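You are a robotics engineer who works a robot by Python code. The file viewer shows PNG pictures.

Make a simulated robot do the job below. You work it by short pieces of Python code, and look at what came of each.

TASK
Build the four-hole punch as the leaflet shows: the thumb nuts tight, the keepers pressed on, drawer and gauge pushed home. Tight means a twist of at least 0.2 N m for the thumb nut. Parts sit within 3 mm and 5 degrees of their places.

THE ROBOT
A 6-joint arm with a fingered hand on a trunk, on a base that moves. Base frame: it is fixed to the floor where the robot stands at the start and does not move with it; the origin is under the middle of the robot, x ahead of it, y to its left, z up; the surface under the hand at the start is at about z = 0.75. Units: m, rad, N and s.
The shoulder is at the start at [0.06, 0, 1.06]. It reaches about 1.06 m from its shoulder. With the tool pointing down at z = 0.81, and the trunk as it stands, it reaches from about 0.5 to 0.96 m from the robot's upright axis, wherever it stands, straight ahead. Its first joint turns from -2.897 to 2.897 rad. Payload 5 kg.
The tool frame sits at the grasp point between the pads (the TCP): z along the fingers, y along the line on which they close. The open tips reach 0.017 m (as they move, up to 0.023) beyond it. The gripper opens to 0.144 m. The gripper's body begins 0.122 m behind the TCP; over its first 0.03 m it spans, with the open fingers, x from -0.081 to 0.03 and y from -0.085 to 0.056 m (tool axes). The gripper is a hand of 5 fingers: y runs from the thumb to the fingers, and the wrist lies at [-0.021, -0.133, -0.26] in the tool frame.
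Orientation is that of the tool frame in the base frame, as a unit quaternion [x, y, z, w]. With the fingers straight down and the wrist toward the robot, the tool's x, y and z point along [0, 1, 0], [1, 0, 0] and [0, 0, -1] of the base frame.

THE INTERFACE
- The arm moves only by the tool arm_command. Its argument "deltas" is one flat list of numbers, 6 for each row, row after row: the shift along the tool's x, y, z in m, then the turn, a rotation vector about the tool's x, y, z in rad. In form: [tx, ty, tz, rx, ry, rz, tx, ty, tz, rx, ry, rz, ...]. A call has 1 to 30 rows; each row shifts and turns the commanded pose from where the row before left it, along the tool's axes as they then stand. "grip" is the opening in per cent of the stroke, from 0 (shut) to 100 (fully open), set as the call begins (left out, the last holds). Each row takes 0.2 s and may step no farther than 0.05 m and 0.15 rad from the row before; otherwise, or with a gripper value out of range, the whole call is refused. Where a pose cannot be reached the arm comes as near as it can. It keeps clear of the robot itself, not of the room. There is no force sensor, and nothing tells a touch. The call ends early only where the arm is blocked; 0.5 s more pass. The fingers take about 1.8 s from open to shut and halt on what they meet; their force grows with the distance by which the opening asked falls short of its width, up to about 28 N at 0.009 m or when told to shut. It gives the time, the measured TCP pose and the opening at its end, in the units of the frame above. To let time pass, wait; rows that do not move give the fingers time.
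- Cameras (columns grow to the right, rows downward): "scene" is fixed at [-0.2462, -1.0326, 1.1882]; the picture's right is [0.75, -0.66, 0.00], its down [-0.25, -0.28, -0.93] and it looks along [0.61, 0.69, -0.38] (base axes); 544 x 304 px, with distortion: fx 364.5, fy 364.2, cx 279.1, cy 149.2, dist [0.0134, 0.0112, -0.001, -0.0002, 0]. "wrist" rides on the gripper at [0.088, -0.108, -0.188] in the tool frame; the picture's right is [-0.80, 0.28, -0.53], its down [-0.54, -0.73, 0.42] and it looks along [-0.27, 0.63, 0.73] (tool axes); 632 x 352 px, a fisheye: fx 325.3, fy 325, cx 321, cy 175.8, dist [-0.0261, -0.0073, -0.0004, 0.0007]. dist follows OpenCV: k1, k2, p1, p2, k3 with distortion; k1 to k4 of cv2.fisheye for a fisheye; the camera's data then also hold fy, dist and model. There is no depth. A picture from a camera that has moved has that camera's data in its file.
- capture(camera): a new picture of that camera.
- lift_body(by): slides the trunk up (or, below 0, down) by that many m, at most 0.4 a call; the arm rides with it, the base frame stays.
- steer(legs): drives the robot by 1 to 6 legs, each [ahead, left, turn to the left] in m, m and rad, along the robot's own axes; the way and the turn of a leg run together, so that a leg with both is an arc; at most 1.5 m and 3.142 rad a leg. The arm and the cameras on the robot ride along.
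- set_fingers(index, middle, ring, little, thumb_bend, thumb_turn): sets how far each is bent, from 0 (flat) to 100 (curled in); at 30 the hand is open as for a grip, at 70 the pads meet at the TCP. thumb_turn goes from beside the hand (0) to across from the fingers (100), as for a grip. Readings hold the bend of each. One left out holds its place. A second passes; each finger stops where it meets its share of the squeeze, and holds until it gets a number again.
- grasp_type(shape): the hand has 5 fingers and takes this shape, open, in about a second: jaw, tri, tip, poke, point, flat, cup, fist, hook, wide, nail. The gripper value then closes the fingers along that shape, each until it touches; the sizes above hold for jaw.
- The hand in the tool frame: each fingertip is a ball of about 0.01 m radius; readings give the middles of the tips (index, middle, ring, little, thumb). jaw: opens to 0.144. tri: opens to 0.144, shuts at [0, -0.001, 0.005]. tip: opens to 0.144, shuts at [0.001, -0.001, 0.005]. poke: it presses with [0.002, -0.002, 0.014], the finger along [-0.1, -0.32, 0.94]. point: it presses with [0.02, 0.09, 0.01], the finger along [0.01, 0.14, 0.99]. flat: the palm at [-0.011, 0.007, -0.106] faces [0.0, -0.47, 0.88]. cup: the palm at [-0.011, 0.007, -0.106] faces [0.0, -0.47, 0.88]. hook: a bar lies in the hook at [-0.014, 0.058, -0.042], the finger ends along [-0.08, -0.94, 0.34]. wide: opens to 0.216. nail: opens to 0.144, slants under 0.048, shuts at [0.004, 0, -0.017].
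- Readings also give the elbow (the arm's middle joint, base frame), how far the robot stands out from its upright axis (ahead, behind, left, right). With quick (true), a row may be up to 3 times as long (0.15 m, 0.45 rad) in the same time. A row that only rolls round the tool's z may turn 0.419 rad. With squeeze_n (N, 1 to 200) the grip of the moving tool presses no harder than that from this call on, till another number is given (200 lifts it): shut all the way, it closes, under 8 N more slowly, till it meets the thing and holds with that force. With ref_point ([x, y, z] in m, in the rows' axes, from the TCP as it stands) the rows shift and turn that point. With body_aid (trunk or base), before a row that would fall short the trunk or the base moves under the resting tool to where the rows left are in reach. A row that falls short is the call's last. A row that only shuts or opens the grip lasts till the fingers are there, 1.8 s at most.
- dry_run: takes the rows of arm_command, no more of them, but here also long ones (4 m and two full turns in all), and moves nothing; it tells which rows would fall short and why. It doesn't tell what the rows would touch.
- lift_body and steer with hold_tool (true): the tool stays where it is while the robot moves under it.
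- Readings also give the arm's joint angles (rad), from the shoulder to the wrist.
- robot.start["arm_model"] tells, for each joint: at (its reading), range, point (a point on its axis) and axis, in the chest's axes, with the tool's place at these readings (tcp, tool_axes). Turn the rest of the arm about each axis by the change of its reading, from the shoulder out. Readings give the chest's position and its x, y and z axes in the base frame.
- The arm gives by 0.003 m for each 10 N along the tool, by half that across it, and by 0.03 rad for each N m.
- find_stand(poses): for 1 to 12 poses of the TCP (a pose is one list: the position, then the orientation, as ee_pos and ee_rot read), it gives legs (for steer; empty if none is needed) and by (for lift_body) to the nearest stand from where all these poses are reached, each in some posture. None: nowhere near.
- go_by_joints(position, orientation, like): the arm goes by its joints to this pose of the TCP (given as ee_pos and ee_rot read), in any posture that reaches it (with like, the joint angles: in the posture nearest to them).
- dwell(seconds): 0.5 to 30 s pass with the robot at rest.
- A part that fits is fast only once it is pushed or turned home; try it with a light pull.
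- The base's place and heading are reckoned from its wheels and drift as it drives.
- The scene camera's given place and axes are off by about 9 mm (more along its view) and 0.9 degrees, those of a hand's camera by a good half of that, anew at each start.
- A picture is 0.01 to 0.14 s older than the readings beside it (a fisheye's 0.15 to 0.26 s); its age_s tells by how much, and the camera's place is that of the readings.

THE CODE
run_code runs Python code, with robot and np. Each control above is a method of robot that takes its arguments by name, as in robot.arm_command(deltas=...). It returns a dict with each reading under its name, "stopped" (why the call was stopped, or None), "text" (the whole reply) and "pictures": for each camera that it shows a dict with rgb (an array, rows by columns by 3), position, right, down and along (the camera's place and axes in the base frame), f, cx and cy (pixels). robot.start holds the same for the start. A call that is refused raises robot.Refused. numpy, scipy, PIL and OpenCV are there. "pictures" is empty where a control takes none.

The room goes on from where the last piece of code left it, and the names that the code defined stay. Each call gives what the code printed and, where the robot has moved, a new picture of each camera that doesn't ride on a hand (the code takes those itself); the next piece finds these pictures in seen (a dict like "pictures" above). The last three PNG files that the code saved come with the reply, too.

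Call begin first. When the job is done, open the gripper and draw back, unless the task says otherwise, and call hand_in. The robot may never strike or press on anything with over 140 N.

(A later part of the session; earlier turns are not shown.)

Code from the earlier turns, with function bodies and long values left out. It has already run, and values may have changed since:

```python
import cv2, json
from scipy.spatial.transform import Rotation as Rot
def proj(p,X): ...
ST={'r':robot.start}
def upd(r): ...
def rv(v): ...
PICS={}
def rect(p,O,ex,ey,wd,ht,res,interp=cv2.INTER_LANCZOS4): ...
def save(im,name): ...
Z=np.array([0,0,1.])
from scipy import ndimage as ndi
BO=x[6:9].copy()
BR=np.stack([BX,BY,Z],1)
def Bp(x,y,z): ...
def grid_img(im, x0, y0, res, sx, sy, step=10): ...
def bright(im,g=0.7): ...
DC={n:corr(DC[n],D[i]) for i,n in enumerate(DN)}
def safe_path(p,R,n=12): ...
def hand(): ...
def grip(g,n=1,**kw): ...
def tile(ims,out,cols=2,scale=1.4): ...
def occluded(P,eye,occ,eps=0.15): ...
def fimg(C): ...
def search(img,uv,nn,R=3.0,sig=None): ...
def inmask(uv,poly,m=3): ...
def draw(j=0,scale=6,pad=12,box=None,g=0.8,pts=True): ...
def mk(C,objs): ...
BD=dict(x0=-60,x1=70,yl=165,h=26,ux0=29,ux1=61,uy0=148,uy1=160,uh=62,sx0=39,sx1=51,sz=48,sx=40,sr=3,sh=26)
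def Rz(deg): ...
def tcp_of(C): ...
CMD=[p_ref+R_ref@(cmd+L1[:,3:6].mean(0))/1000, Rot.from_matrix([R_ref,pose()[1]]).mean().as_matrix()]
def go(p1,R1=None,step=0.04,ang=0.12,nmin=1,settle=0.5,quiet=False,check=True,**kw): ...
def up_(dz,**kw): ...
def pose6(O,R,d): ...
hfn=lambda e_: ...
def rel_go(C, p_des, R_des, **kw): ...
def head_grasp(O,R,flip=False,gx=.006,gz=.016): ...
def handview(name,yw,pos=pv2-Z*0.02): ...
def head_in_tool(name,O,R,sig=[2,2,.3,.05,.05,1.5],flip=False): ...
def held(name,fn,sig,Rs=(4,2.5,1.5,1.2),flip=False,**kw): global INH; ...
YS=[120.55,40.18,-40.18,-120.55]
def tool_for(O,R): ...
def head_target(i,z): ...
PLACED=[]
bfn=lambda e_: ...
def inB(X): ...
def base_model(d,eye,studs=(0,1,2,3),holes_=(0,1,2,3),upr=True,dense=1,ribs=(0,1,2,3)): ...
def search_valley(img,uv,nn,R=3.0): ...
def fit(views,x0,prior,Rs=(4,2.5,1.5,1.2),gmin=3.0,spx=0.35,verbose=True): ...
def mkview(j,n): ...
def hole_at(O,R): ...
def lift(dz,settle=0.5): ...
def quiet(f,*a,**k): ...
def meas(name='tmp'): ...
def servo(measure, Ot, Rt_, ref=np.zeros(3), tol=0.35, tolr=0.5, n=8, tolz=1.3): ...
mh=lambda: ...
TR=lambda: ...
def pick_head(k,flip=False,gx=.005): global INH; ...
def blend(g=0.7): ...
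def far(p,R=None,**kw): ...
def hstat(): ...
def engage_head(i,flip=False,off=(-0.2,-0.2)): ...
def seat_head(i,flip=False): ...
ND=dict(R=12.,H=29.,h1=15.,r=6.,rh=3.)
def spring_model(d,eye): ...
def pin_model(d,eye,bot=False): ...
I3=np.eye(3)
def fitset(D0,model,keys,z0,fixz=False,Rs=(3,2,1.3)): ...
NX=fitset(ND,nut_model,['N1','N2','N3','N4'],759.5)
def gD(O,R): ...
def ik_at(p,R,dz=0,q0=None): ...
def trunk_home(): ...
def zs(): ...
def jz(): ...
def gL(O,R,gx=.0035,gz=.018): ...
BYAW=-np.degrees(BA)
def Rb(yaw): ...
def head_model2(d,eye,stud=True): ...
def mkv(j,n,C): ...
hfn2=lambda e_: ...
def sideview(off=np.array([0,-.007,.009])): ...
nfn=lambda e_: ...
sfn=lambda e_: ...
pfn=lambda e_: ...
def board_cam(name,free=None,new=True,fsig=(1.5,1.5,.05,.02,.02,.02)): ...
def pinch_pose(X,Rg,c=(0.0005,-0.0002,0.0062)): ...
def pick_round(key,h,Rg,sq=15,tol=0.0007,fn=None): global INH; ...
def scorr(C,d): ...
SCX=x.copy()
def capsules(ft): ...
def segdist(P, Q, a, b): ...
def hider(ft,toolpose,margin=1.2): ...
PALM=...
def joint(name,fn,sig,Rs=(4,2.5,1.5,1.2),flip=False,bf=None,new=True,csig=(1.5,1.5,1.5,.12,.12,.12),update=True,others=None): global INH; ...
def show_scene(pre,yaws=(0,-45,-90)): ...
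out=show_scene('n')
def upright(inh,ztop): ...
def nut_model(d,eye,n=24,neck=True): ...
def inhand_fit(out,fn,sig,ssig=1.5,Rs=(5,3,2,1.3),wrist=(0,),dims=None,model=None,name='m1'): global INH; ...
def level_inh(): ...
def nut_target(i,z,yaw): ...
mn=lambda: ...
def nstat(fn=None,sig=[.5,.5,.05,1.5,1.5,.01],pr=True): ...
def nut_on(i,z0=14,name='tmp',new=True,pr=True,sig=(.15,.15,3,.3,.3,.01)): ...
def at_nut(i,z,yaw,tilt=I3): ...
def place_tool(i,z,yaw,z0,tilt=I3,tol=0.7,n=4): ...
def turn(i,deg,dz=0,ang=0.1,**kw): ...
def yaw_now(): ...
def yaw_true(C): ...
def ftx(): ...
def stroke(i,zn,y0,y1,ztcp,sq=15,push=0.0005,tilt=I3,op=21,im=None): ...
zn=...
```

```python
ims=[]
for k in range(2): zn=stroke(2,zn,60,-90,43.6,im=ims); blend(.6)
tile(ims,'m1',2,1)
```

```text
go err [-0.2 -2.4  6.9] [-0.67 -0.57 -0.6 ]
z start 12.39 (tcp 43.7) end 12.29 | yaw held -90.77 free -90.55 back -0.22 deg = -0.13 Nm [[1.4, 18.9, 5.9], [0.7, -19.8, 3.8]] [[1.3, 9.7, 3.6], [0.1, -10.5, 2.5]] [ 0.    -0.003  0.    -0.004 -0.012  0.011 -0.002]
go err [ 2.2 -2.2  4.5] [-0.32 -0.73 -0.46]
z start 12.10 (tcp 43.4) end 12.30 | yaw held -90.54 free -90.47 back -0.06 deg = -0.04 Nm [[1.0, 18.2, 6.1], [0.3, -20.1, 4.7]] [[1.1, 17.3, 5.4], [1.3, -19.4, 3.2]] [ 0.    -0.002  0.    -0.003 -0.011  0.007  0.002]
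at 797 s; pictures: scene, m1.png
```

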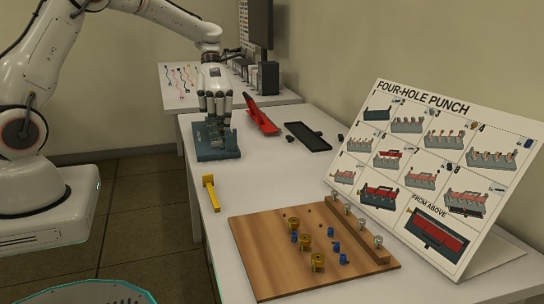

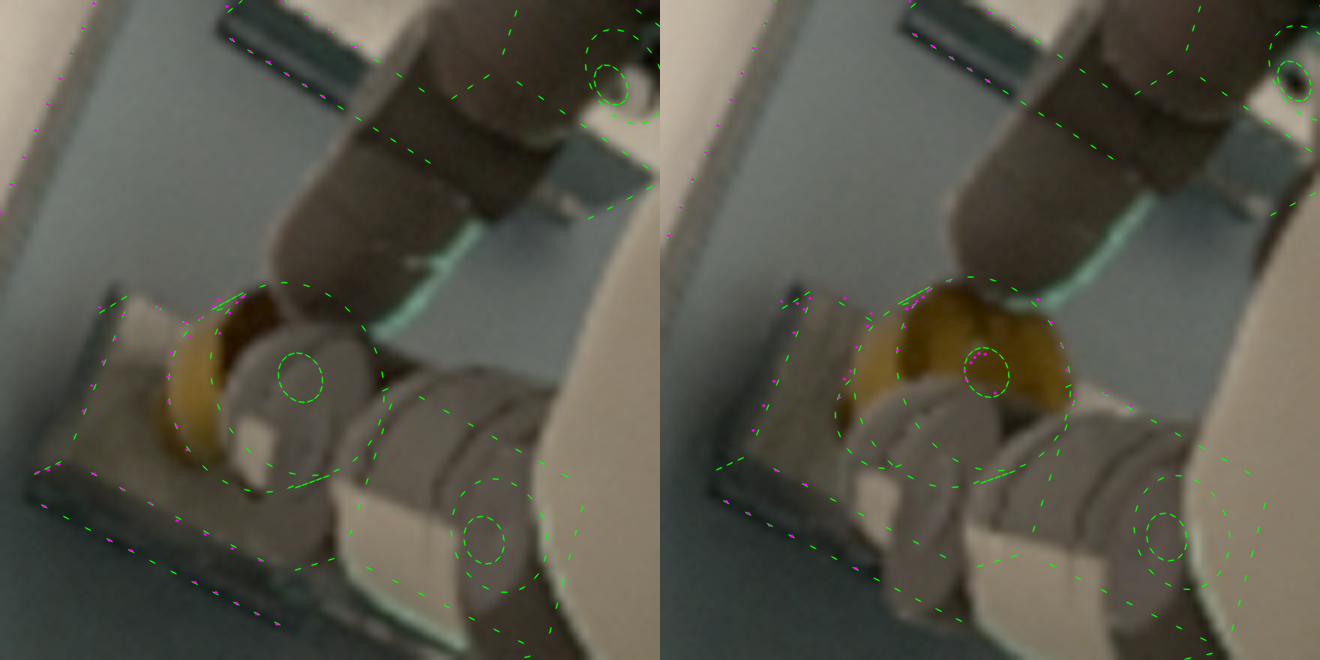

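```python
lift(0.01); blend(.8)
P=out[0][0]; p,R=P['tp']; p=p+np.array([-1.29,0.53,1.97])/1000+np.array([-.5,.45,.3])/1000; C=scorr(P,SCX)
im=grid_img(bright(rect(C,p+R@np.array([0,-.06,-.05]),R[:,1],R[:,2],0.12,0.09,0.0001),.55),-60,-50,.1,1,1,step=5)
for t in np.array(P['rd']['fingertips'])[[0,4]]*1000: cv2.circle(im,(int((t[1]+60)/.1),int((t[2]+50)/.1)),100,(0,255,0),1); cv2.circle(im,(int((t[1]+60)/.1),int((t[2]+50)/.1)),3,(0,255,0),-1)
f=lambda y,z:(int((y+60)/.1),int((z+50)/.1))
cv2.rectangle(im,f(1-12.5,-.1),f(1+12.5,11.6),(255,0,255),1)
save(im,'m1'); print(R.T@(C['position']-p))
```

```text
[-0.3028 -0.0003 -0.1795]
at 799 s; pictures: scene, m1.png
```

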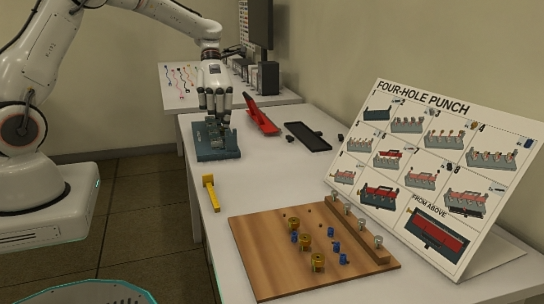

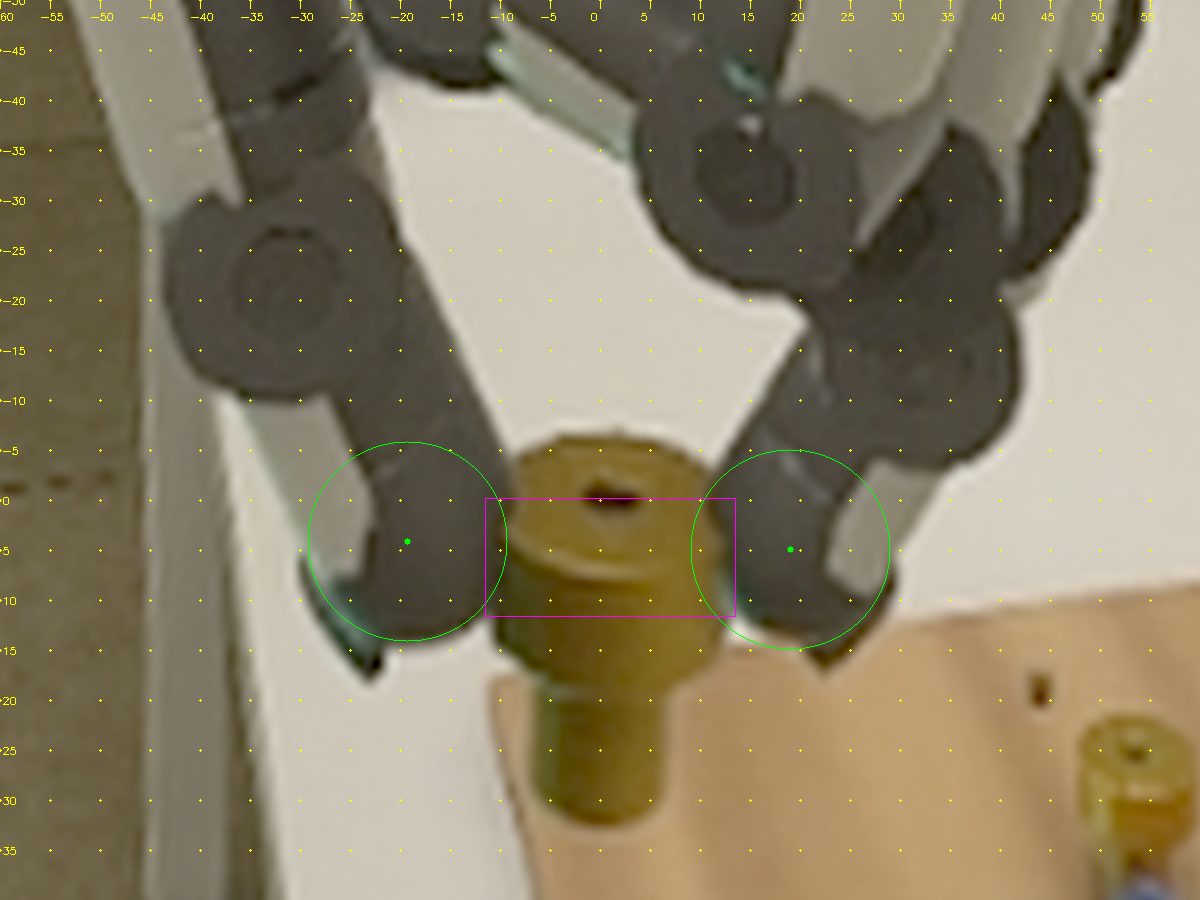

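```python
trunk_home(); print(safe_path(*at_nut(2,39,-120)))
go(*at_nut(2,55,-62),quiet=True); C,zn=place_tool(2,47,-62,12.2); C,zn=place_tool(2,38.5,-62,12.2)
def lagrep(i,zn,tag=''):
    C,z=nut_on(i,zn,'tq',pr=False); p,R=tcp_of(C); w_=np.degrees(BR.T@Rot.from_matrix(R@CMD[1].T).as_rotvec()); l=BR.T@(p-CMD[0])*1000
    print(tag,'yaw %.1f z %.2f tcp'%(yaw_now(),z),inB(p).round(2),'lag',l.round(2),'rot',w_.round(2),ftx()); return C,l,w_
ims=[]; BOX=(265,200,365,295)
lagrep(2,zn,'open'); ims.append(draw(0,5,g=.7,box=BOX,pts=False))
grip(0,squeeze_n=24); upd(robot.dwell(seconds=.5)); lagrep(2,zn,'shut'); ims.append(draw(0,5,g=.7,box=BOX,pts=False))
for k in range(5):
    turn(2,-10,ang=.06); C,l,w_=lagrep(2,zn); ims.append(draw(0,5,g=.7,box=BOX,pts=False))
    if l[2]>4: break
grip(21); upd(robot.dwell(seconds=.5)); lagrep(2,zn,'open'); ims.append(draw(0,5,g=.7,box=BOX,pts=False))
tile(ims,'m1',4,.8)
```

```text
(np.float64(0.0), np.float64(1.94), np.float64(0.03), array([-0.5487,  0.7173,  0.    ,  1.2037, -1.0926,  2.277 ,  1.8918]))
nut z 12.36 +- 0.32 xy [-0.03  0.01] | tcp [ 40.86 -39.9   46.75] yaw -62.2 true-cmd [-0.88  0.15  0.57]
nut z 12.16 +- 0.33 xy [-0.08  0.05] | tcp [ 40.49 -39.54  38.12] yaw -62.2 true-cmd [-0.96  0.3   0.17]
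open yaw -62.0 z 12.30 tcp [ 40.49 -39.53  38.14] lag [-0.95  0.31  0.19] rot [-0.01  0.17 -0.17] [[1.0, 27.3, 4.7], [1.2, -26.6, 3.9]]
shut yaw -62.0 z 12.11 tcp [ 40.67 -39.84  37.59] lag [-0.78 -0.   -0.36] rot [-0.25  0.19  0.04] [[1.4, 19.5, 5.5], [0.2, -18.8, 3.0]]
 yaw -72.0 z 12.00 tcp [ 40.95 -39.98  37.9 ] lag [-0.58 -0.25 -0.05] rot [ 0.   -0.03  0.37] [[1.4, 19.5, 5.5], [-0.3, -19.7, 2.7]]
 yaw -82.0 z 12.00 tcp [ 40.4  -40.06  37.4 ] lag [-1.24 -0.41 -0.55] rot [-0.5   0.2   0.08] [[1.4, 19.5, 5.5], [-0.5, -18.9, 3.2]]
 yaw -92.0 z 12.24 tcp [ 40.14 -40.3   37.99] lag [-1.61 -0.72  0.04] rot [-0.14  0.49 -0.01] [[1.4, 19.5, 5.5], [0.0, -19.2, 4.7]]
 yaw -102.0 z 12.06 tcp [ 40.6  -40.04  37.79] lag [-1.28 -0.5  -0.16] rot [-0.14  0.39  0.25] [[1.4, 19.5, 5.5], [-0.9, -20.0, 2.2]]
 yaw -112.0 z 12.00 tcp [ 40.34 -40.24  37.84] lag [-1.68 -0.73 -0.11] rot [-0.12  0.44  0.54] [[1.4, 19.5, 5.5], [-0.1, -19.7, 3.8]]
open yaw -112.0 z 11.85 tcp [ 40.04 -40.52  37.93] lag [-1.98 -1.01 -0.02] rot [-0.04  0.35  0.21] [[0.0, 25.9, 5.8], [0.0, -25.9, 4.5]]
at 817 s; pictures: scene, m1.png
```

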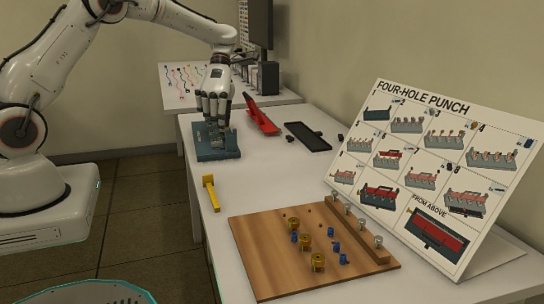

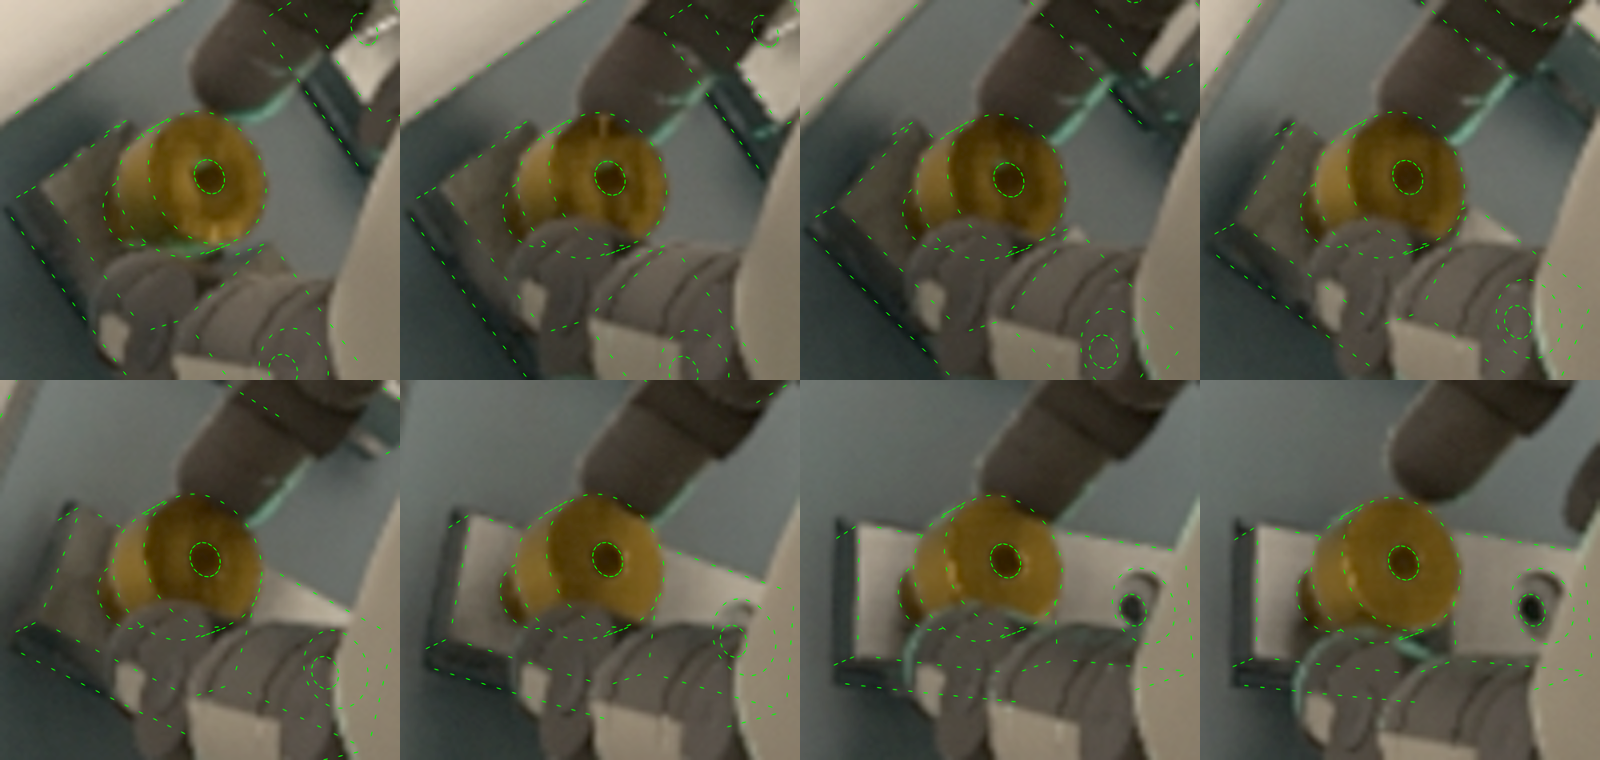

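```python
def unwrap(C,O,R=I3,r0=9,r1=15,n=180):
    a=np.arange(n)*2*np.pi/n; rr=np.arange(r0,r1,.1); X=O+((rr[:,None,None]*np.stack([np.cos(a),np.sin(a),0*a],1)[None])@R.T)/1000
    uv=proj(C,X.reshape(-1,3)).reshape(len(rr),n,2).astype(np.float32); im=cv2.remap(fimg(C),uv[...,0],uv[...,1],cv2.INTER_CUBIC); return im,rr,a
ims=[]
for n,k in (('d1',1),('d1',2),('d3',0),('t0',0)):
    im,rr,a=unwrap(DC[n],NX[k]+Z*.027); g=np.linalg.norm(ndi.gaussian_filter1d(im,4,axis=0,order=1),axis=2); e_=rr[g[10:-10].argmax(0)+10]
    Fq=np.abs(np.fft.rfft(e_-e_.mean()))/90; print(n,k,e_.mean().round(2),[(int(i),round(float(Fq[i]),2)) for i in np.argsort(-Fq)[:6]])
    ims.append(cv2.resize(np.clip(im,0,255).astype(np.uint8),None,fx=6,fy=2))
save(np.vstack(ims),'m1')
```

```text
d1 1 11.79 [(2, 0.22), (1, 0.15), (12, 0.15), (4, 0.08), (5, 0.08), (11, 0.06)]
d1 2 11.86 [(1, 0.35), (2, 0.18), (12, 0.11), (10, 0.07), (18, 0.05), (6, 0.04)]
d3 0 11.85 [(12, 0.13), (1, 0.13), (11, 0.08), (3, 0.07), (7, 0.06), (4, 0.05)]
t0 0 11.83 [(1, 0.21), (12, 0.13), (3, 0.11), (2, 0.07), (4, 0.05), (11, 0.04)]
at 817 s; pictures: m1.png
```

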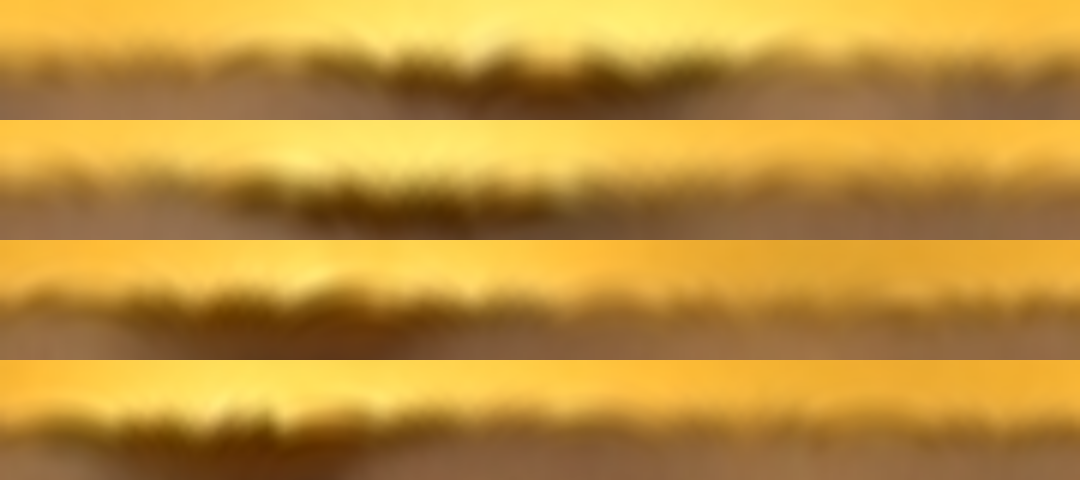

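```python
def firm(i,y0,y1,ztcp,sq=24,stp=10,tilt=I3,stop=0.8,op=21):
    turn(i,y0-yaw_now(),ang=.1); C,zn=quiet(place_tool,i,ztcp,y0,12.2,tilt,tol=.6,n=4); ims=[]
    _,l0,w0=lagrep(i,zn,'open'); ims.append(draw(0,5,g=.7,box=BOX,pts=False))
    grip(0,squeeze_n=sq); upd(robot.dwell(seconds=.5)); _,l1,w1=lagrep(i,zn,'shut'); ims.append(draw(0,5,g=.7,box=BOX,pts=False))
    for k in range(int(round((y0-y1)/stp))):
        turn(i,-stp,ang=.06); C,l,w_=lagrep(i,zn); ims.append(draw(0,5,g=.7,box=BOX,pts=False))
        if l[2]-l0[2]>2.5 or w_[2]-(w0[2]+w1[2])/2>stop: break
    grip(op); upd(robot.dwell(seconds=.5)); _,l2,w2=lagrep(i,zn,'open'); ims.append(draw(0,5,g=.7,box=BOX,pts=False))
    print('spring-back %.2f deg = %.2f Nm'%(w_[2]-w2[2],np.radians(w_[2]-w2[2])/.03)); tile(ims,'m1',4,.8)
firm(2,-62,-112,38.5)
```

```text
go err [-4.   0.3  1.9] [-0.06  0.45  0.32]
open yaw -62.0 z 12.15 tcp [ 41.91 -39.3   38.81] lag [-1.14  0.25  0.65] rot [-0.38  0.45  0.21] [[0.0, 25.9, 5.8], [0.0, -25.9, 4.5]]
shut yaw -62.0 z 11.96 tcp [ 42.46 -39.33  38.59] lag [-0.59  0.21  0.43] rot [-0.45  0.47  0.31] [[1.0, 18.9, 5.9], [-1.4, -20.9, 4.0]]
 yaw -72.0 z 12.22 tcp [ 43.13 -39.48  38.97] lag [-0.01 -0.04  0.81] rot [-0.29 -0.02  0.47] [[1.4, 18.2, 5.3], [-2.4, -19.6, 3.4]]
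 yaw -82.0 z 11.97 tcp [ 43.09 -40.2   38.69] lag [-0.16 -0.85  0.53] rot [-0.27  0.38  0.58] [[1.4, 18.2, 5.3], [-1.5, -21.3, 3.9]]
 yaw -92.0 z 12.09 tcp [ 43.2  -40.41  38.76] lag [-0.16 -1.12  0.6 ] rot [-0.18  0.17  0.39] [[1.6, 18.7, 6.3], [-0.5, -19.7, 3.8]]
 yaw -102.0 z 12.02 tcp [ 44.66 -41.18  38.95] lag [ 1.18 -1.94  0.79] rot [-0.19  0.    0.72] [[0.9, 18.4, 5.1], [6.4, -18.0, 4.2]]
 yaw -112.0 z 11.87 tcp [ 45.3  -41.93  38.44] lag [ 1.68 -2.72  0.28] rot [-0.38  0.16  0.54] [[2.1, 18.3, 5.6], [2.8, -19.3, 3.4]]
open yaw -112.0 z 12.14 tcp [ 41.47 -40.04  37.37] lag [-2.15 -0.82 -0.79] rot [-0.21  0.52  0.22] [[-0.1, 25.2, 5.5], [0.4, -26.7, 4.6]]
spring-back 0.31 deg = 0.18 Nm
at 835 s; pictures: scene, m1.png
```

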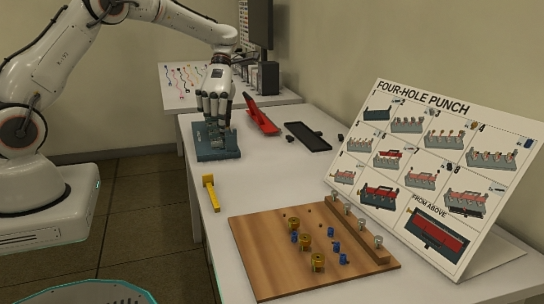

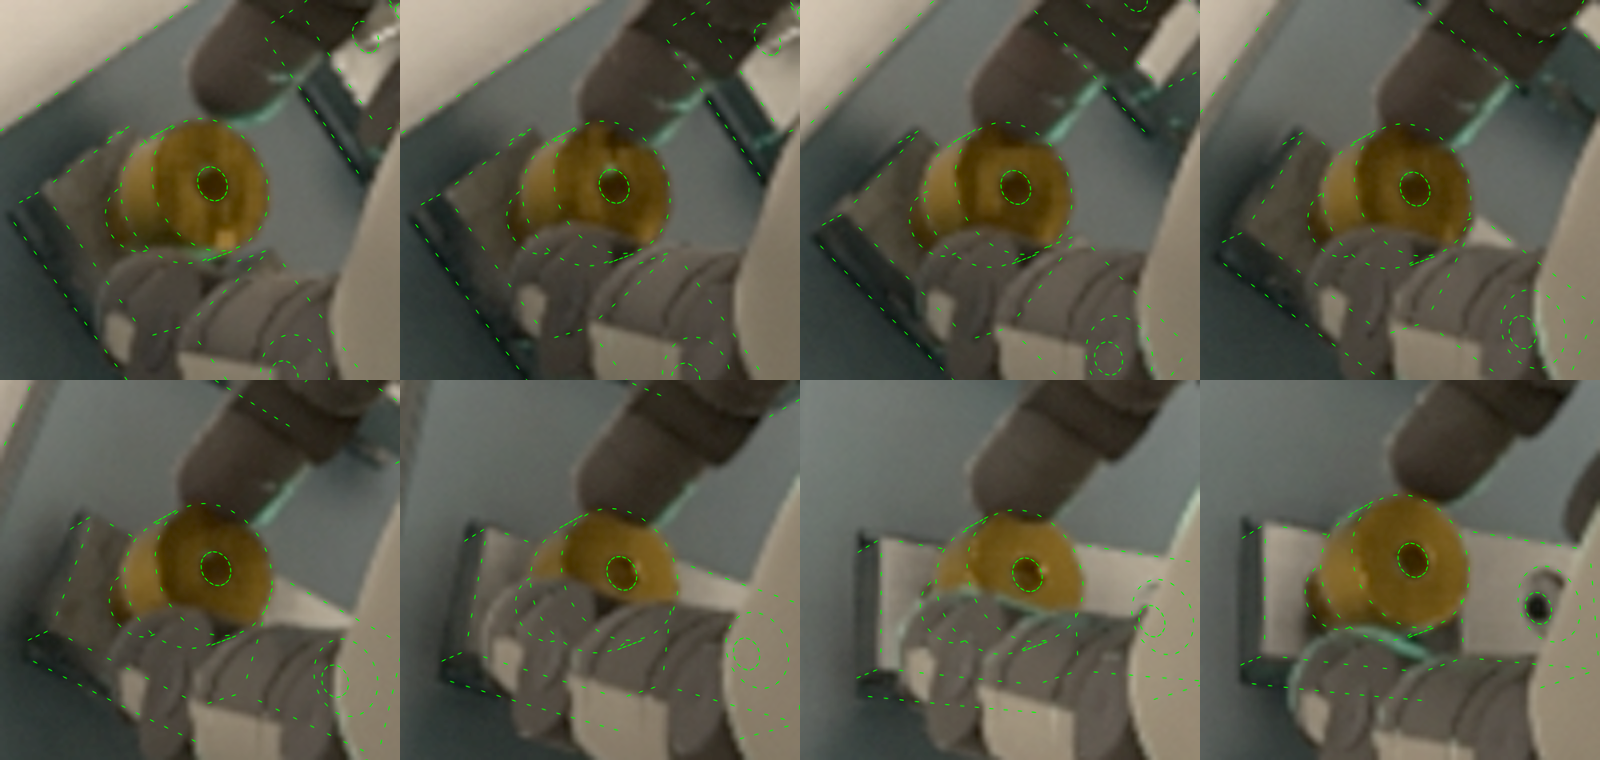

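```python
def phase_data(C,P,i,z):
    n=120; a=np.arange(n)*2*np.pi/n; out=[]
    O=Bp(BD['sx'],YS[i],z); eye=BR.T@(C['position']-O)*1000; az=np.arctan2(eye[1],eye[0])
    for zz,rad,far_ in ((ND['H']-.3,12.1,True),(ND['H']-.3,11.9,False),(ND['h1']+.3,12.1,False)):
        X=O+(np.c_[rad*np.cos(a),rad*np.sin(a),np.full(n,zz)]@BR.T)/1000; Nn=np.c_[np.cos(a),np.sin(a),0*a]@BR.T; Tt=np.c_[-np.sin(a),np.cos(a),0*a]@BR.T
        uv=proj(C,X); t=proj(C,X+Tt*1e-4)-uv; t/=np.linalg.norm(t,axis=1)[:,None]; nn=np.c_[-t[:,1],t[:,0]]; sc=((proj(C,X+Nn*1e-3)-uv)*nn).sum(1)
        vis=(np.cos(a-az)<-.05) if far_ else (np.cos(a-az)>.15)
        vis&=~hider(P['rd']['fingertips'],tcp_of)(C,X,uv,None)&inmask(uv,PALM)
        for Ob,Rr,m,e_ in mk(C,[(BO,BR,bfn)]): vis&=~occluded((X-Ob)@Rr*1000,e_,m.occ)
        off,g=search(fimg(C),uv,nn,1.5); ok=vis&(g>3)
        if ok.sum()<15: continue
        r_=off[ok]/sc[ok]; aa=a[ok]; w_=np.minimum(g[ok]/15,1)
        Lo=np.c_[np.ones(ok.sum()),np.cos(aa),np.sin(aa),np.cos(2*aa),np.sin(2*aa)]; Hh=np.c_[np.cos(12*aa),np.sin(12*aa)]
        A_=np.c_[Lo,Hh]
        for it in range(3):
            co=np.linalg.lstsq(A_*w_[:,None],r_*w_,rcond=None)[0]; e_=r_-A_@co; w_=np.minimum(g[ok]/15,1)/np.sqrt(1+(e_/.2)**2)
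        s2=((e_*w_)**2).sum()/max((w_**2).sum(),1e-9)+.003; out.append((co[-2]+1j*co[-1],(w_**2).sum()/s2))
    return out
def phase(i,yaws=(-30,0,30,55),z=12.1,zt=75):
    al=[]
    for yw in yaws:
        go(*at_nut(i,zt,yw),quiet=True); C,zz=nut_on(i,z,'ph',pr=False); d=phase_data(C,PICS['ph'],i,zz); al+=d
        print('  ',yw,round(zz,2),[(round(float(np.degrees(np.angle(c))/12),1),round(float(abs(c)),2),int(w_)) for c,w_ in d])
    c=sum(c*w_ for c,w_ in al)/sum(w_ for c,w_ in al); print('phase %.1f amp %.3f'%(np.degrees(np.angle(c))/12,abs(c))); return np.degrees(np.angle(c))/12
lift(0.012); blend(.8); up_(0.025); trunk_home(); grip(40)
ph0=phase(2,(-60,-30,0,30,55))
```

```text
go err [-0.5  1.3 -1.7] [0.03 0.08 0.  ]
   -60 11.9 [(8.6, 0.13, 1875), (7.6, 0.17, 623), (14.9, 0.1, 612)]
   -30 12.07 [(5.4, 0.11, 4526), (6.5, 0.12, 1819), (9.1, 0.17, 1143)]
   0 12.05 [(7.3, 0.08, 4642), (6.1, 0.22, 3417), (8.7, 0.04, 1252)]
   30 11.73 [(9.4, 0.13, 4586), (2.7, 0.1, 2059), (5.0, 0.04, 2308)]
   55 11.75 [(9.7, 0.09, 5724), (5.2, 0.12, 1880), (13.6, 0.08, 2176)]
phase 7.5 amp 0.098
at 851 s; pictures: scene
```

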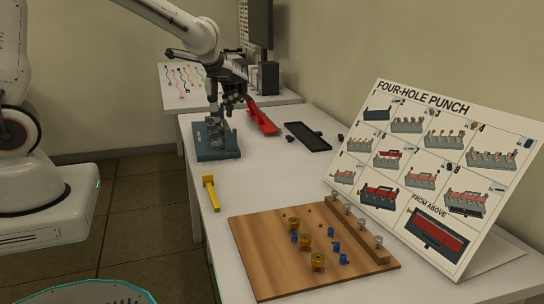

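```python
upd(robot.grasp_type(shape='tri')); grip(22); hand(); PC=np.array([0,0.0022,0.])
def lagq(i,zn=12):
    C,z=nut_on(i,zn,'tq',pr=False); p,R=tcp_of(C); w_=np.degrees(BR.T@Rot.from_matrix(R@CMD[1].T).as_rotvec()); return np.r_[CMD[1].T@(p-CMD[0])*1000,w_,np.array(ST['r']['fingertips'])[[0,1,4],0]*1000]
def run_turn(i,y0,y1,stp,guard=None):
    L=[]
    for k in range(int(round((y0-y1)/stp))):
        turn(i,-stp,ang=.05); L.append(lagq(i))
        if guard is not None and np.abs(L[-1][:3]-guard).max()>2.5: print('guard'); break
    return np.array(L)
go(*at_nut(2,60,84),quiet=True); C,zn=place_tool(2,47,84,12.); C,zn=place_tool(2,38.5,84,12.,tol=.5)
Lo=run_turn(2,84,54,3); print(Lo.round(2)); turn(2,30,ang=.06); a=lagq(2); print('open',a.round(2))
grip(0,squeeze_n=200); upd(robot.dwell(seconds=.5)); hand(); b=lagq(2); print('shut',b.round(2)); im0=draw(0,6,g=.7,box=BOX,pts=False)
Lc=run_turn(2,84,54,3,guard=a[:3]); print(Lc.round(2)); im1=draw(0,6,g=.7,box=BOX,pts=False)
grip(22); upd(robot.dwell(seconds=.5)); print('open',lagq(2).round(2)); print('mean yaw lag open %.2f, shut %.2f'%(Lo[:,5].mean(),Lc[-5:,5].mean()))
tile([im0,im1],'m1',2,1)
```

```text
tri 0.0324 [62.0, 62.0, 95.0, 96.0, 61.0, 100.0] [[12.2, 25.1, 5.8], [-12.4, 24.1, 4.9], [-36.3, -10.2, -79.1], [-52.0, -12.4, -87.5], [0.4, -24.7, 4.6]]
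nut z 11.76 +- 0.31 xy [ 0.   -0.01] | tcp [ 41.45 -42.55  46.92] yaw 84.0 true-cmd [-0.83 -0.2  -2.5 ]
nut z 11.81 +- 0.3 xy [-0.03  0.01] | tcp [ 40.88 -42.71  38.4 ] yaw 84.0 true-cmd [-0.65  0.37 -2.2 ]
[[  1.36   0.33   2.63   0.37  -0.07   0.31  12.   -11.3   -0.3 ]
 [  1.71  -0.09   3.33   0.18  -0.15   0.1   12.   -11.3   -0.3 ]
 [  1.46   0.25   2.6    0.1   -0.04   0.25  12.   -11.3   -0.3 ]
 [  1.39  -0.09   3.03   0.37  -0.17  -0.07  12.   -11.3   -0.3 ]
 [  1.33  -0.39   2.73   0.1   -0.43   0.16  12.   -11.3   -0.3 ]
 [  2.02  -0.77   2.63  -0.09  -0.3    0.27  12.   -11.3   -0.3 ]
 [  0.37   0.26   2.23   0.43  -0.34   0.01  12.   -11.3   -0.3 ]
 [  0.9    0.49   1.6    0.16  -0.56  -0.09  12.   -11.3   -0.3 ]
 [  1.11  -1.06   2.36   0.14  -0.46   0.23  12.   -11.3   -0.3 ]
 [  1.22  -1.34   2.35   0.13  -0.26   0.4   12.   -11.3   -0.3 ]]
open [  2.19   0.21   3.06   0.14  -0.2   -0.25  12.   -11.3   -0.3 ]
tri 0.0147 [67.0, 66.0, 100.0, 100.0, 65.0, 100.0] [[13.0, 15.2, 6.2], [-13.1, 18.0, 4.8], [-35.0, -8.7, -91.6], [-52.0, -7.7, -100.0], [0.1, -18.6, 2.8]]
shut [  3.33   0.5    3.53   0.17  -0.14   0.41  13.   -13.1    0.1 ]
go err [-3.1  2.6 -1.9] [ 0.18 -0.18  0.67]
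go err [-3.   3.2 -2.7] [ 0.02 -0.26  0.47]
go err [-5.1  3.5 -2.4] [-0.09 -0.21  0.28]
guard
[[  3.65   0.53   3.35   0.31  -0.14   0.56  13.   -13.1   -0.5 ]
 [  4.26   0.54   3.29   0.36  -0.29   0.27  13.   -13.1   -0.5 ]
 [  4.59   0.35   3.16   0.29  -0.34   0.31  12.5  -11.6    1.4 ]
 [  4.78   0.4    3.04   0.11  -0.38   0.22  12.5  -11.6    1.4 ]]
open [  2.72  -0.9    2.36  -0.02  -0.41  -0.    12.6  -12.1   -0.3 ]
mean yaw lag open 0.16, shut 0.34
at 887 s; pictures: scene, m1.png
```

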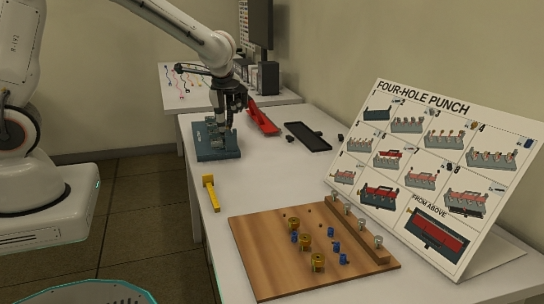

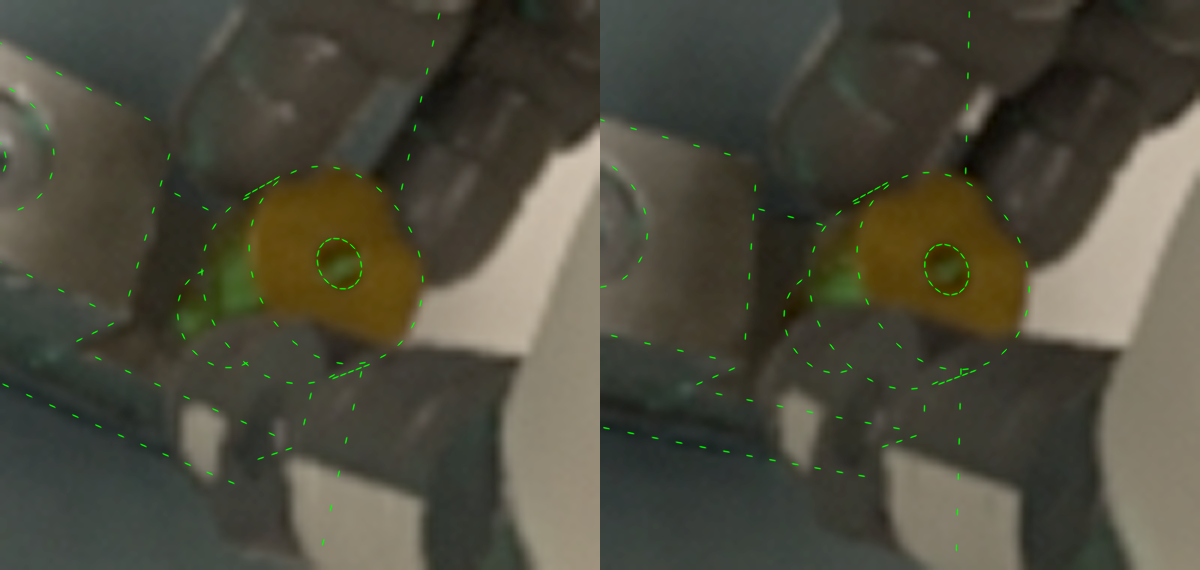

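```python
lift(0.012); blend(.8); up_(0.025); trunk_home(); grip(40); PC=np.array([0.0003,0.0007,0.])
ph1=phase(2,(55,30,0,-30,-60))
```

```text
go err [-0.3  1.  -0.2] [ 0.06 -0.1   0.  ]
   55 11.81 [(6.1, 0.07, 2881), (5.5, 0.16, 1655), (6.3, 0.14, 2378)]
   30 11.67 [(4.1, 0.09, 5410), (6.4, 0.12, 4830), (10.0, 0.1, 1648)]
   0 12.1 [(5.2, 0.12, 3490), (7.1, 0.11, 4214), (14.9, 0.08, 1121)]
   -30 11.98 [(6.8, 0.08, 6173), (4.1, 0.16, 2475), (4.7, 0.28, 1104)]
   -60 11.65 [(2.7, 0.08, 5277), (6.9, 0.09, 5590), (-2.1, 0.16, 760)]
phase 5.7 amp 0.098
at 901 s; pictures: scene
```

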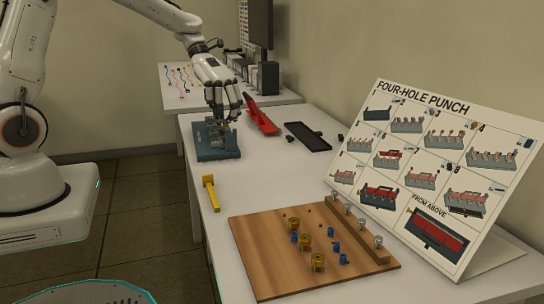

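```python
upd(robot.grasp_type(shape='tip')); grip(21)
go(*at_nut(2,60,70),quiet=True); blend(); C,zn=place_tool(2,47,70,12.); C,zn=place_tool(2,39.5,70,12.,tol=.5)
def rep(i=2):
    C,z=nut_on(i,12,'tq',pr=False); p,R=tcp_of(C); w_=np.degrees(BR.T@Rot.from_matrix(R@CMD[1].T).as_rotvec()); l=CMD[1].T@(p-CMD[0])*1000
    print('tcp',inB(p).round(2),'lag(tool)',l.round(2),'rot',w_.round(2),ftx(),ST['r']['chest axes'][2]); return inB(p),l
rep(); grip(0,squeeze_n=200); upd(robot.dwell(seconds=.5)); p0,l0=rep()
for k in range(8):
    lift(-0.0015); p,l=rep()
    if p[2]<36.5 or p0[2]-p[2]>3: break
grip(21); upd(robot.dwell(seconds=.1+.4)) if False else None
```

```text
nut z 11.74 +- 0.31 xy [-0.06  0.09] | tcp [ 41.77 -41.03  47.25] yaw 70.0 true-cmd [-0.15  0.25 -1.52]
nut z 11.71 +- 0.3 xy [-0.04  0.07] | tcp [ 41.51 -40.92  39.8 ] yaw 70.0 true-cmd [ 0.21 -0.92 -1.65]
tcp [ 41.51 -40.92  39.78] lag(tool) [-0.52 -0.79  1.66] rot [ 0.04 -0.13 -0.06] [[-0.7, 23.6, 6.5], [-0.5, -26.0, 4.0]] [0.0012, 0.0003, 1.0]
tcp [ 42.26 -40.94  39.48] lag(tool) [-1.23 -0.55  1.96] rot [ 0.03 -0.2  -0.25] [[2.0, 19.5, 4.8], [1.2, -18.9, 4.2]] [0.0014, 0.0003, 1.0]
tcp [ 41.99 -40.92  39.35] lag(tool) [-0.97 -0.62  0.59] rot [ 0.04 -0.34 -0.28] [[2.0, 19.5, 4.8], [1.2, -18.9, 4.2]] [0.0013, 0.0002, 1.0]
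tcp [ 42.19 -40.93  39.12] lag(tool) [-1.16 -0.57 -0.69] rot [ 0.09 -0.26 -0.27] [[2.0, 19.5, 4.8], [1.2, -18.9, 4.2]] [0.0011, 0.0003, 1.0]
tcp [ 42.03 -40.9   38.88] lag(tool) [-0.99 -0.59 -1.94] rot [ 0.11 -0.32 -0.32] [[2.0, 19.5, 4.8], [1.2, -18.9, 4.2]] [0.001, 0.0002, 1.0]
tcp [ 42.25 -40.92  38.67] lag(tool) [-1.19 -0.54 -3.24] rot [ 0.14 -0.33 -0.29] [[2.0, 19.5, 4.8], [1.2, -18.9, 4.2]] [0.0008, 0.0003, 1.0]
tcp [ 42.15 -40.89  38.54] lag(tool) [-1.08 -0.54 -4.6 ] rot [ 0.15 -0.38 -0.32] [[2.0, 19.5, 4.8], [1.2, -18.9, 4.2]] [0.0007, 0.0002, 1.0]
tcp [ 42.33 -40.88  37.73] lag(tool) [-1.25 -0.47 -5.29] rot [ 0.17 -0.54 -0.29] [[2.0, 19.5, 4.8], [2.3, -18.6, 4.0]] [0.0007, 0.0002, 1.0]
tcp [ 42.31 -40.87  36.57] lag(tool) [-1.23 -0.46 -5.63] rot [ 0.2  -0.39 -0.3 ] [[2.0, 19.5, 4.8], [1.9, -18.3, 3.9]] [0.0006, 0.0002, 1.0]
tcp [ 42.2  -40.85  35.3 ] lag(tool) [-1.12 -0.48 -5.86] rot [ 0.21 -0.51 -0.34] [[0.8, 19.0, 4.8], [2.7, -18.6, 3.9]] [0.0006, 0.0002, 1.0]
at 925 s; pictures: scene
```

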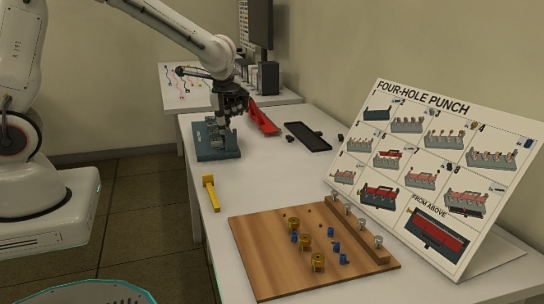

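```python
lift(0.0075); grip(21); upd(robot.dwell(seconds=.5)); lift(0.004); blend(); PC=np.array([0.0,0.0007,0.])
def nut_in_tool(C,i):
    p,R=tcp_of(C); X=Bp(BD['sx'],YS[i],35); return R.T@(X-p)*1000
def lagn(i):
    C,z=nut_on(i,12,'tq',pr=False); p,R=tcp_of(C); w_=np.degrees(BR.T@Rot.from_matrix(R@CMD[1].T).as_rotvec())
    return np.r_[nut_in_tool(C,i)[:2],inB(p)[2],CMD[1].T@(p-CMD[0])*1000,w_[2],np.array(ST['r']['fingertips'])[[0,4],0]*1000]
def run2(i,n,stp,fb=0.0,x0=0.0):
    L=[]; dx=0
    for k in range(n):
        c=CMD[0]+CMD[1]@(PC+[0,0,.005]); R=Rz(-stp)@CMD[1]
        quiet(go,c-R@(PC+[0,0,.005])+R[:,0]*dx/1000,R,ang=.05,quiet=True); a=lagn(i); L.append(a); dx=fb*(a[0]-x0)
        if abs(a[0])>4: print('guard'); break
    return np.array(L)
turn(2,76-yaw_now()); C,zn=place_tool(2,38.5,76,12.,tol=.4)
Lo=run2(2,12,2); turn(2,24,ang=.06); C,zn=place_tool(2,38.5,76,12.,tol=.4); print('open',lagn(2).round(2))
grip(0,squeeze_n=200); upd(robot.dwell(seconds=.5)); print('shut',lagn(2).round(2))
Lc=run2(2,12,2,fb=.7); print(Lc.round(2)); grip(21); upd(robot.dwell(seconds=.5)); print('open',lagn(2).round(2))
print('open run',Lo.mean(0).round(2),Lo[:,6].std().round(2),'\nshut run',Lc[4:].mean(0).round(2),Lc[4:,6].std().round(2))
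```

```text
nut z 11.91 +- 0.29 xy [-0.03  0.  ] | tcp [ 41.39 -40.98  38.63] yaw 76.0 true-cmd [-0.18 -0.   -1.16]
nut z 12.0 +- 0.29 xy [-0.04  0.02] | tcp [ 40.43 -40.54  38.27] yaw 75.9 true-cmd [-1.16  1.04 -1.72]
open [-0.62  0.51 38.26  1.37  0.72  1.73 -0.07 -0.4   0.  ]
shut [ 0.24  0.08 38.22  0.51  1.15  1.78 -0.29  0.8   0.9 ]
[[-0.32  0.11 38.1   1.09  1.09  1.9  -0.34  0.5   1.1 ]
 [-0.51 -0.02 38.2   1.51  1.2   1.79 -0.35  1.6  -0.4 ]
 [-0.7  -0.01 38.3   2.07  1.15  1.7   0.01  1.6  -0.4 ]
 [-0.59 -0.06 38.14  2.46  1.15  1.85 -0.06  1.6  -1.2 ]
 [-0.2  -0.25 38.29  2.49  1.28  1.7  -0.06  0.3  -1.2 ]
 [ 0.49 -0.36 38.15  1.95  1.3   1.85  0.06  0.3   0.3 ]
 [ 0.22 -0.36 38.14  1.88  1.21  1.85  0.15  0.3  -1.  ]
 [ 0.05 -0.26 38.32  1.91  1.04  1.68  0.28  0.3  -1.  ]
 [ 0.75 -0.1  38.27  1.17  0.81  1.72  0.52  1.7   0.1 ]
 [ 0.15 -0.03 38.61  1.24  0.66  1.38  0.24  1.7   0.1 ]
 [ 1.24 -0.04 38.52  0.05  0.64  1.47  0.37  4.4   0.9 ]
 [ 0.72 -0.2  38.74 -0.28  0.75  1.25  0.26  4.4   0.9 ]]
open [-1.84 -0.19 38.88  2.27  0.73  1.12  0.09  0.7   0.3 ]
open run [-0.16  0.18 38.17  0.71  0.35  1.62  0.   -0.4   0.  ] 0.03 
shut run [ 0.43 -0.2  38.38  1.3   0.96  1.61  0.23  1.68 -0.11] 0.17
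at 966 s; pictures: scene
```

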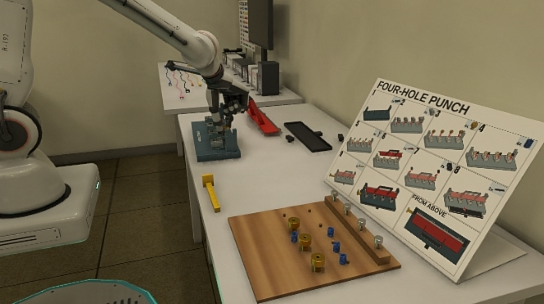

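```python
lift(0.012); blend(.8); up_(0.03); trunk_home()
PLACED.append((Bp(BD['sx'],YS[2],11.9),BR,nfn))
def sph(c,r,n=60):
    k=np.arange(n)+.5; z=1-2*k/n; ph=k*2.39996; return np.array(c)+r*np.c_[np.sqrt(1-z*z)*np.cos(ph),np.sqrt(1-z*z)*np.sin(ph),z]
def cap(a,b,r0,r1,n=5): return np.vstack([sph(np.array(a)+(np.array(b)-np.array(a))*t,r0+(r1-r0)*t) for t in np.linspace(0,1,n)])
def disc(c,r,hw): a=np.arange(16)*np.pi/8; return np.vstack([np.array(c)+np.c_[np.full(16,x_),r*np.cos(a),r*np.sin(a)] for x_ in(-hw,0,hw)])
def hand_pts(half=19.3):
    d=half-19.3; t=np.array([0,-d,0]); f=np.array([0,d,0])
    return np.vstack([cap((0,-19.5,3),(0,-31,-21.5),10.5,10.8)+t,np.array([(-5,-23,15),(5,-23,15),(0,-23,15.5),(-6,-28,8),(6,-28,8)])+t,disc((0,-31,-21.5),11.5,11)+t,cap((0,-31,-21.5),(2,-46,-68),11,14)+t*.6,
      cap((1,19,4),(2.5,31.5,-14),8.7,9.5)+f,np.array([(-3,22.5,14),(5,22.5,14),(-4,28,8),(6,28,8)])+f,disc((2.5,31.5,-14),10.5,10)+f,cap((2.5,31.5,-14),(5,47,-38),10,10.5)+f,disc((5,47,-38),11,11.5)+f*.7,
      disc((-19,38,-35),11.5,11.5),cap((-19,38,-35),(-15,3,-44),10.5,10.5),disc((-41,34,-43),11.5,11.5),cap((-41,34,-43),(-37,0,-52),10.5,10.5),disc((-62,22,-56),11,10.5)])
def boxd(P,lo,hi):
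    q=np.maximum(lo-P,P-hi); return np.linalg.norm(np.maximum(q,0),axis=1)+np.minimum(q.max(1),0)
def clear(side,yaw,lean,roll,zc,half=19.3):
    # zc: height of the pinch centre (tool z=+2) ; returns clearance to the upright and to the block
    R=np.array([[0,1,0],[1,0,0],[0,0,-1.]]); R=Rz(yaw)@R@rv([0,np.radians(lean),0])@rv([np.radians(roll),0,0])
    P=(hand_pts_c[half]-[0,0.3,2])@R.T+[0,0,zc]; ya,yb=sorted((side*26.35,side*37.85))
    return boxd(P,np.array([-12.7,ya,0]),np.array([20.7,yb,68.])).min(),boxd(P,np.array([-53,-12.9,0]),np.array([-19.5,12.9,26.7])).min()
hand_pts_c={19.3:hand_pts(19.3),24:hand_pts(24)}
res_=[]
for side in (1,-1):
  for zc in (35,36.5,38):
    best=[]
    for lean in (-35,-25,-15,0,15,25,35):
      for roll in (-10,-5,0,5,10):
        if zc+12*abs(np.sin(np.radians(roll)))>39.3: continue
        ys=np.arange(-110,111,3); ok=np.array([min(a-1.5,b-.5)>0 for a,b in (clear(side,y,lean,roll,zc) for y in ys)]); 
        run=0;br=(0,0)
        for y,o in zip(ys,ok):
            run=run+1 if o else 0
            if run>br[0]: br=(run,y)
        best.append(((br[0]-1)*3,int(br[1]-(br[0]-1)*3),int(br[1]),lean,roll))
    print(side,zc,sorted(best,reverse=True)[:6])
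```

```text
go err [-2.3  1.3  0.7] [ 0.01 -0.1   0.05]
1 35 [(15, -47, -32, 35, 10), (12, -47, -35, 25, 10), (12, -47, -35, 25, 5), (9, -47, -38, 15, 10), (9, -47, -38, 15, 5), (3, -44, -41, 35, 0)]
1 36.5 [(63, -38, 25, 0, 10), (15, -44, -29, 35, 5), (15, -47, -32, 35, 10), (12, -47, -35, 25, 10), (12, -47, -35, 25, 5), (9, -47, -38, 15, 10)]
1 38 [(15, -44, -29, 35, 5), (15, -44, -29, 35, 0), (12, -47, -35, 25, 5), (9, -44, -35, 25, 0), (9, -47, -38, 15, 5), (6, -41, -35, 35, -5)]
-1 35 [(15, 34, 49, -25, 10), (9, 40, 49, -15, 10), (9, 37, 46, -25, 5), (9, 37, 46, -35, 10), (3, 43, 46, -15, 5), (3, 43, 46, -35, 5)]
-1 36.5 [(39, -2, 37, 0, 10), (15, 34, 49, -25, 10), (15, 31, 46, -35, 10), (15, 31, 46, -35, 5), (12, 34, 46, -25, 5), (9, 40, 49, -15, 10)]
-1 38 [(15, 31, 46, -35, 5), (15, 28, 43, -35, 0), (12, 34, 46, -25, 5), (9, 34, 43, -25, 0), (6, 40, 46, -15, 5), (6, 40, 46, -15, 0)]
at 969 s; pictures: scene
```

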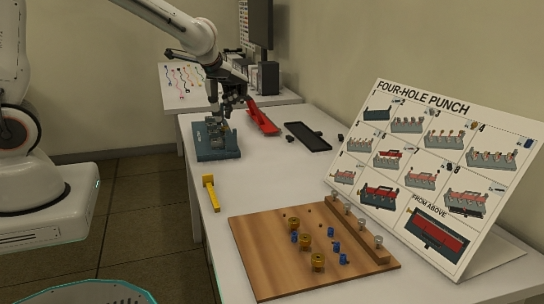

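```python
TILT=rv([np.radians(8),0,0]); grip(19); hand()
go(*at_nut(2,60,20,TILT),quiet=True); blend(); C,zn=place_tool(2,47,20,12.,TILT); C,zn=place_tool(2,41.5,20,12.,TILT,tol=.5)
def zc_of(C): p,R=tcp_of(C); return inB(p+R@(PC+[0,0,.005]))[2]+5
def lagn(i):
    C,z=nut_on(i,12,'tq',pr=False); p,R=tcp_of(C); w_=np.degrees(BR.T@Rot.from_matrix(R@CMD[1].T).as_rotvec()); l=(p-CMD[0])*1000; c=R.T@(Bp(BD['sx'],YS[i],zc_of(C)-5)-p)*1000
    return np.r_[c[:2],zc_of(C),CMD[1][:,0]@l,CMD[1][:,1]@l,l[2],w_[2],np.array(ST['r']['fingertips'])[[0,4],0]*1000]
a0=lagn(2); print(a0.round(2))
for k in range(7):
    lift(-0.001); a=lagn(2); print(a.round(2))
    if a[5]-a0[5]>1.6: break
save(draw(0,7,g=.7,box=(250,190,370,310),pts=False),'m1')
```

```text
tip 0.0267 [62.0, 93.0, 95.0, 96.0, 63.0, 100.0] [[1.0, 23.8, 6.4], [-11.7, -5.0, -66.6], [-34.9, -10.1, -77.5], [-51.5, -11.9, -87.3], [-0.8, -26.4, 5.2]]
nut z 11.74 +- 0.36 xy [-0.04 -0.04] | tcp [ 40.4  -39.79  47.06] yaw 20.2 true-cmd [-0.73 -0.25  0.02]
nut z 11.62 +- 0.35 xy [-0.03 -0.07] | tcp [ 40.17 -39.99  41.36] yaw 20.2 true-cmd [-0.74 -0.21  0.28]
[-0.54  1.55 41.31  0.06 -0.79  0.28  0.08  1.   -0.8 ]
[-0.29  1.26 40.37 -0.2  -0.51  0.33  0.07  1.   -0.8 ]
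[-0.61  1.72 39.59  0.13 -1.    0.56  0.08  1.   -0.8 ]
[-0.27  1.49 38.51 -0.22 -0.76  0.48  0.08  1.   -0.8 ]
[-1.42  1.47 37.57  0.94 -0.74  0.53  0.07  1.   -0.8 ]
[-1.2   1.14 36.97  0.71 -0.47  0.93  0.07  1.    0.1 ]
[-0.99  0.66 36.9   0.5  -0.13  1.86  0.04  1.   -0.1 ]
[-1.35  1.08 36.48  0.86 -0.62  2.44  0.07  1.    0.  ]
at 988 s; pictures: scene, m1.png
```

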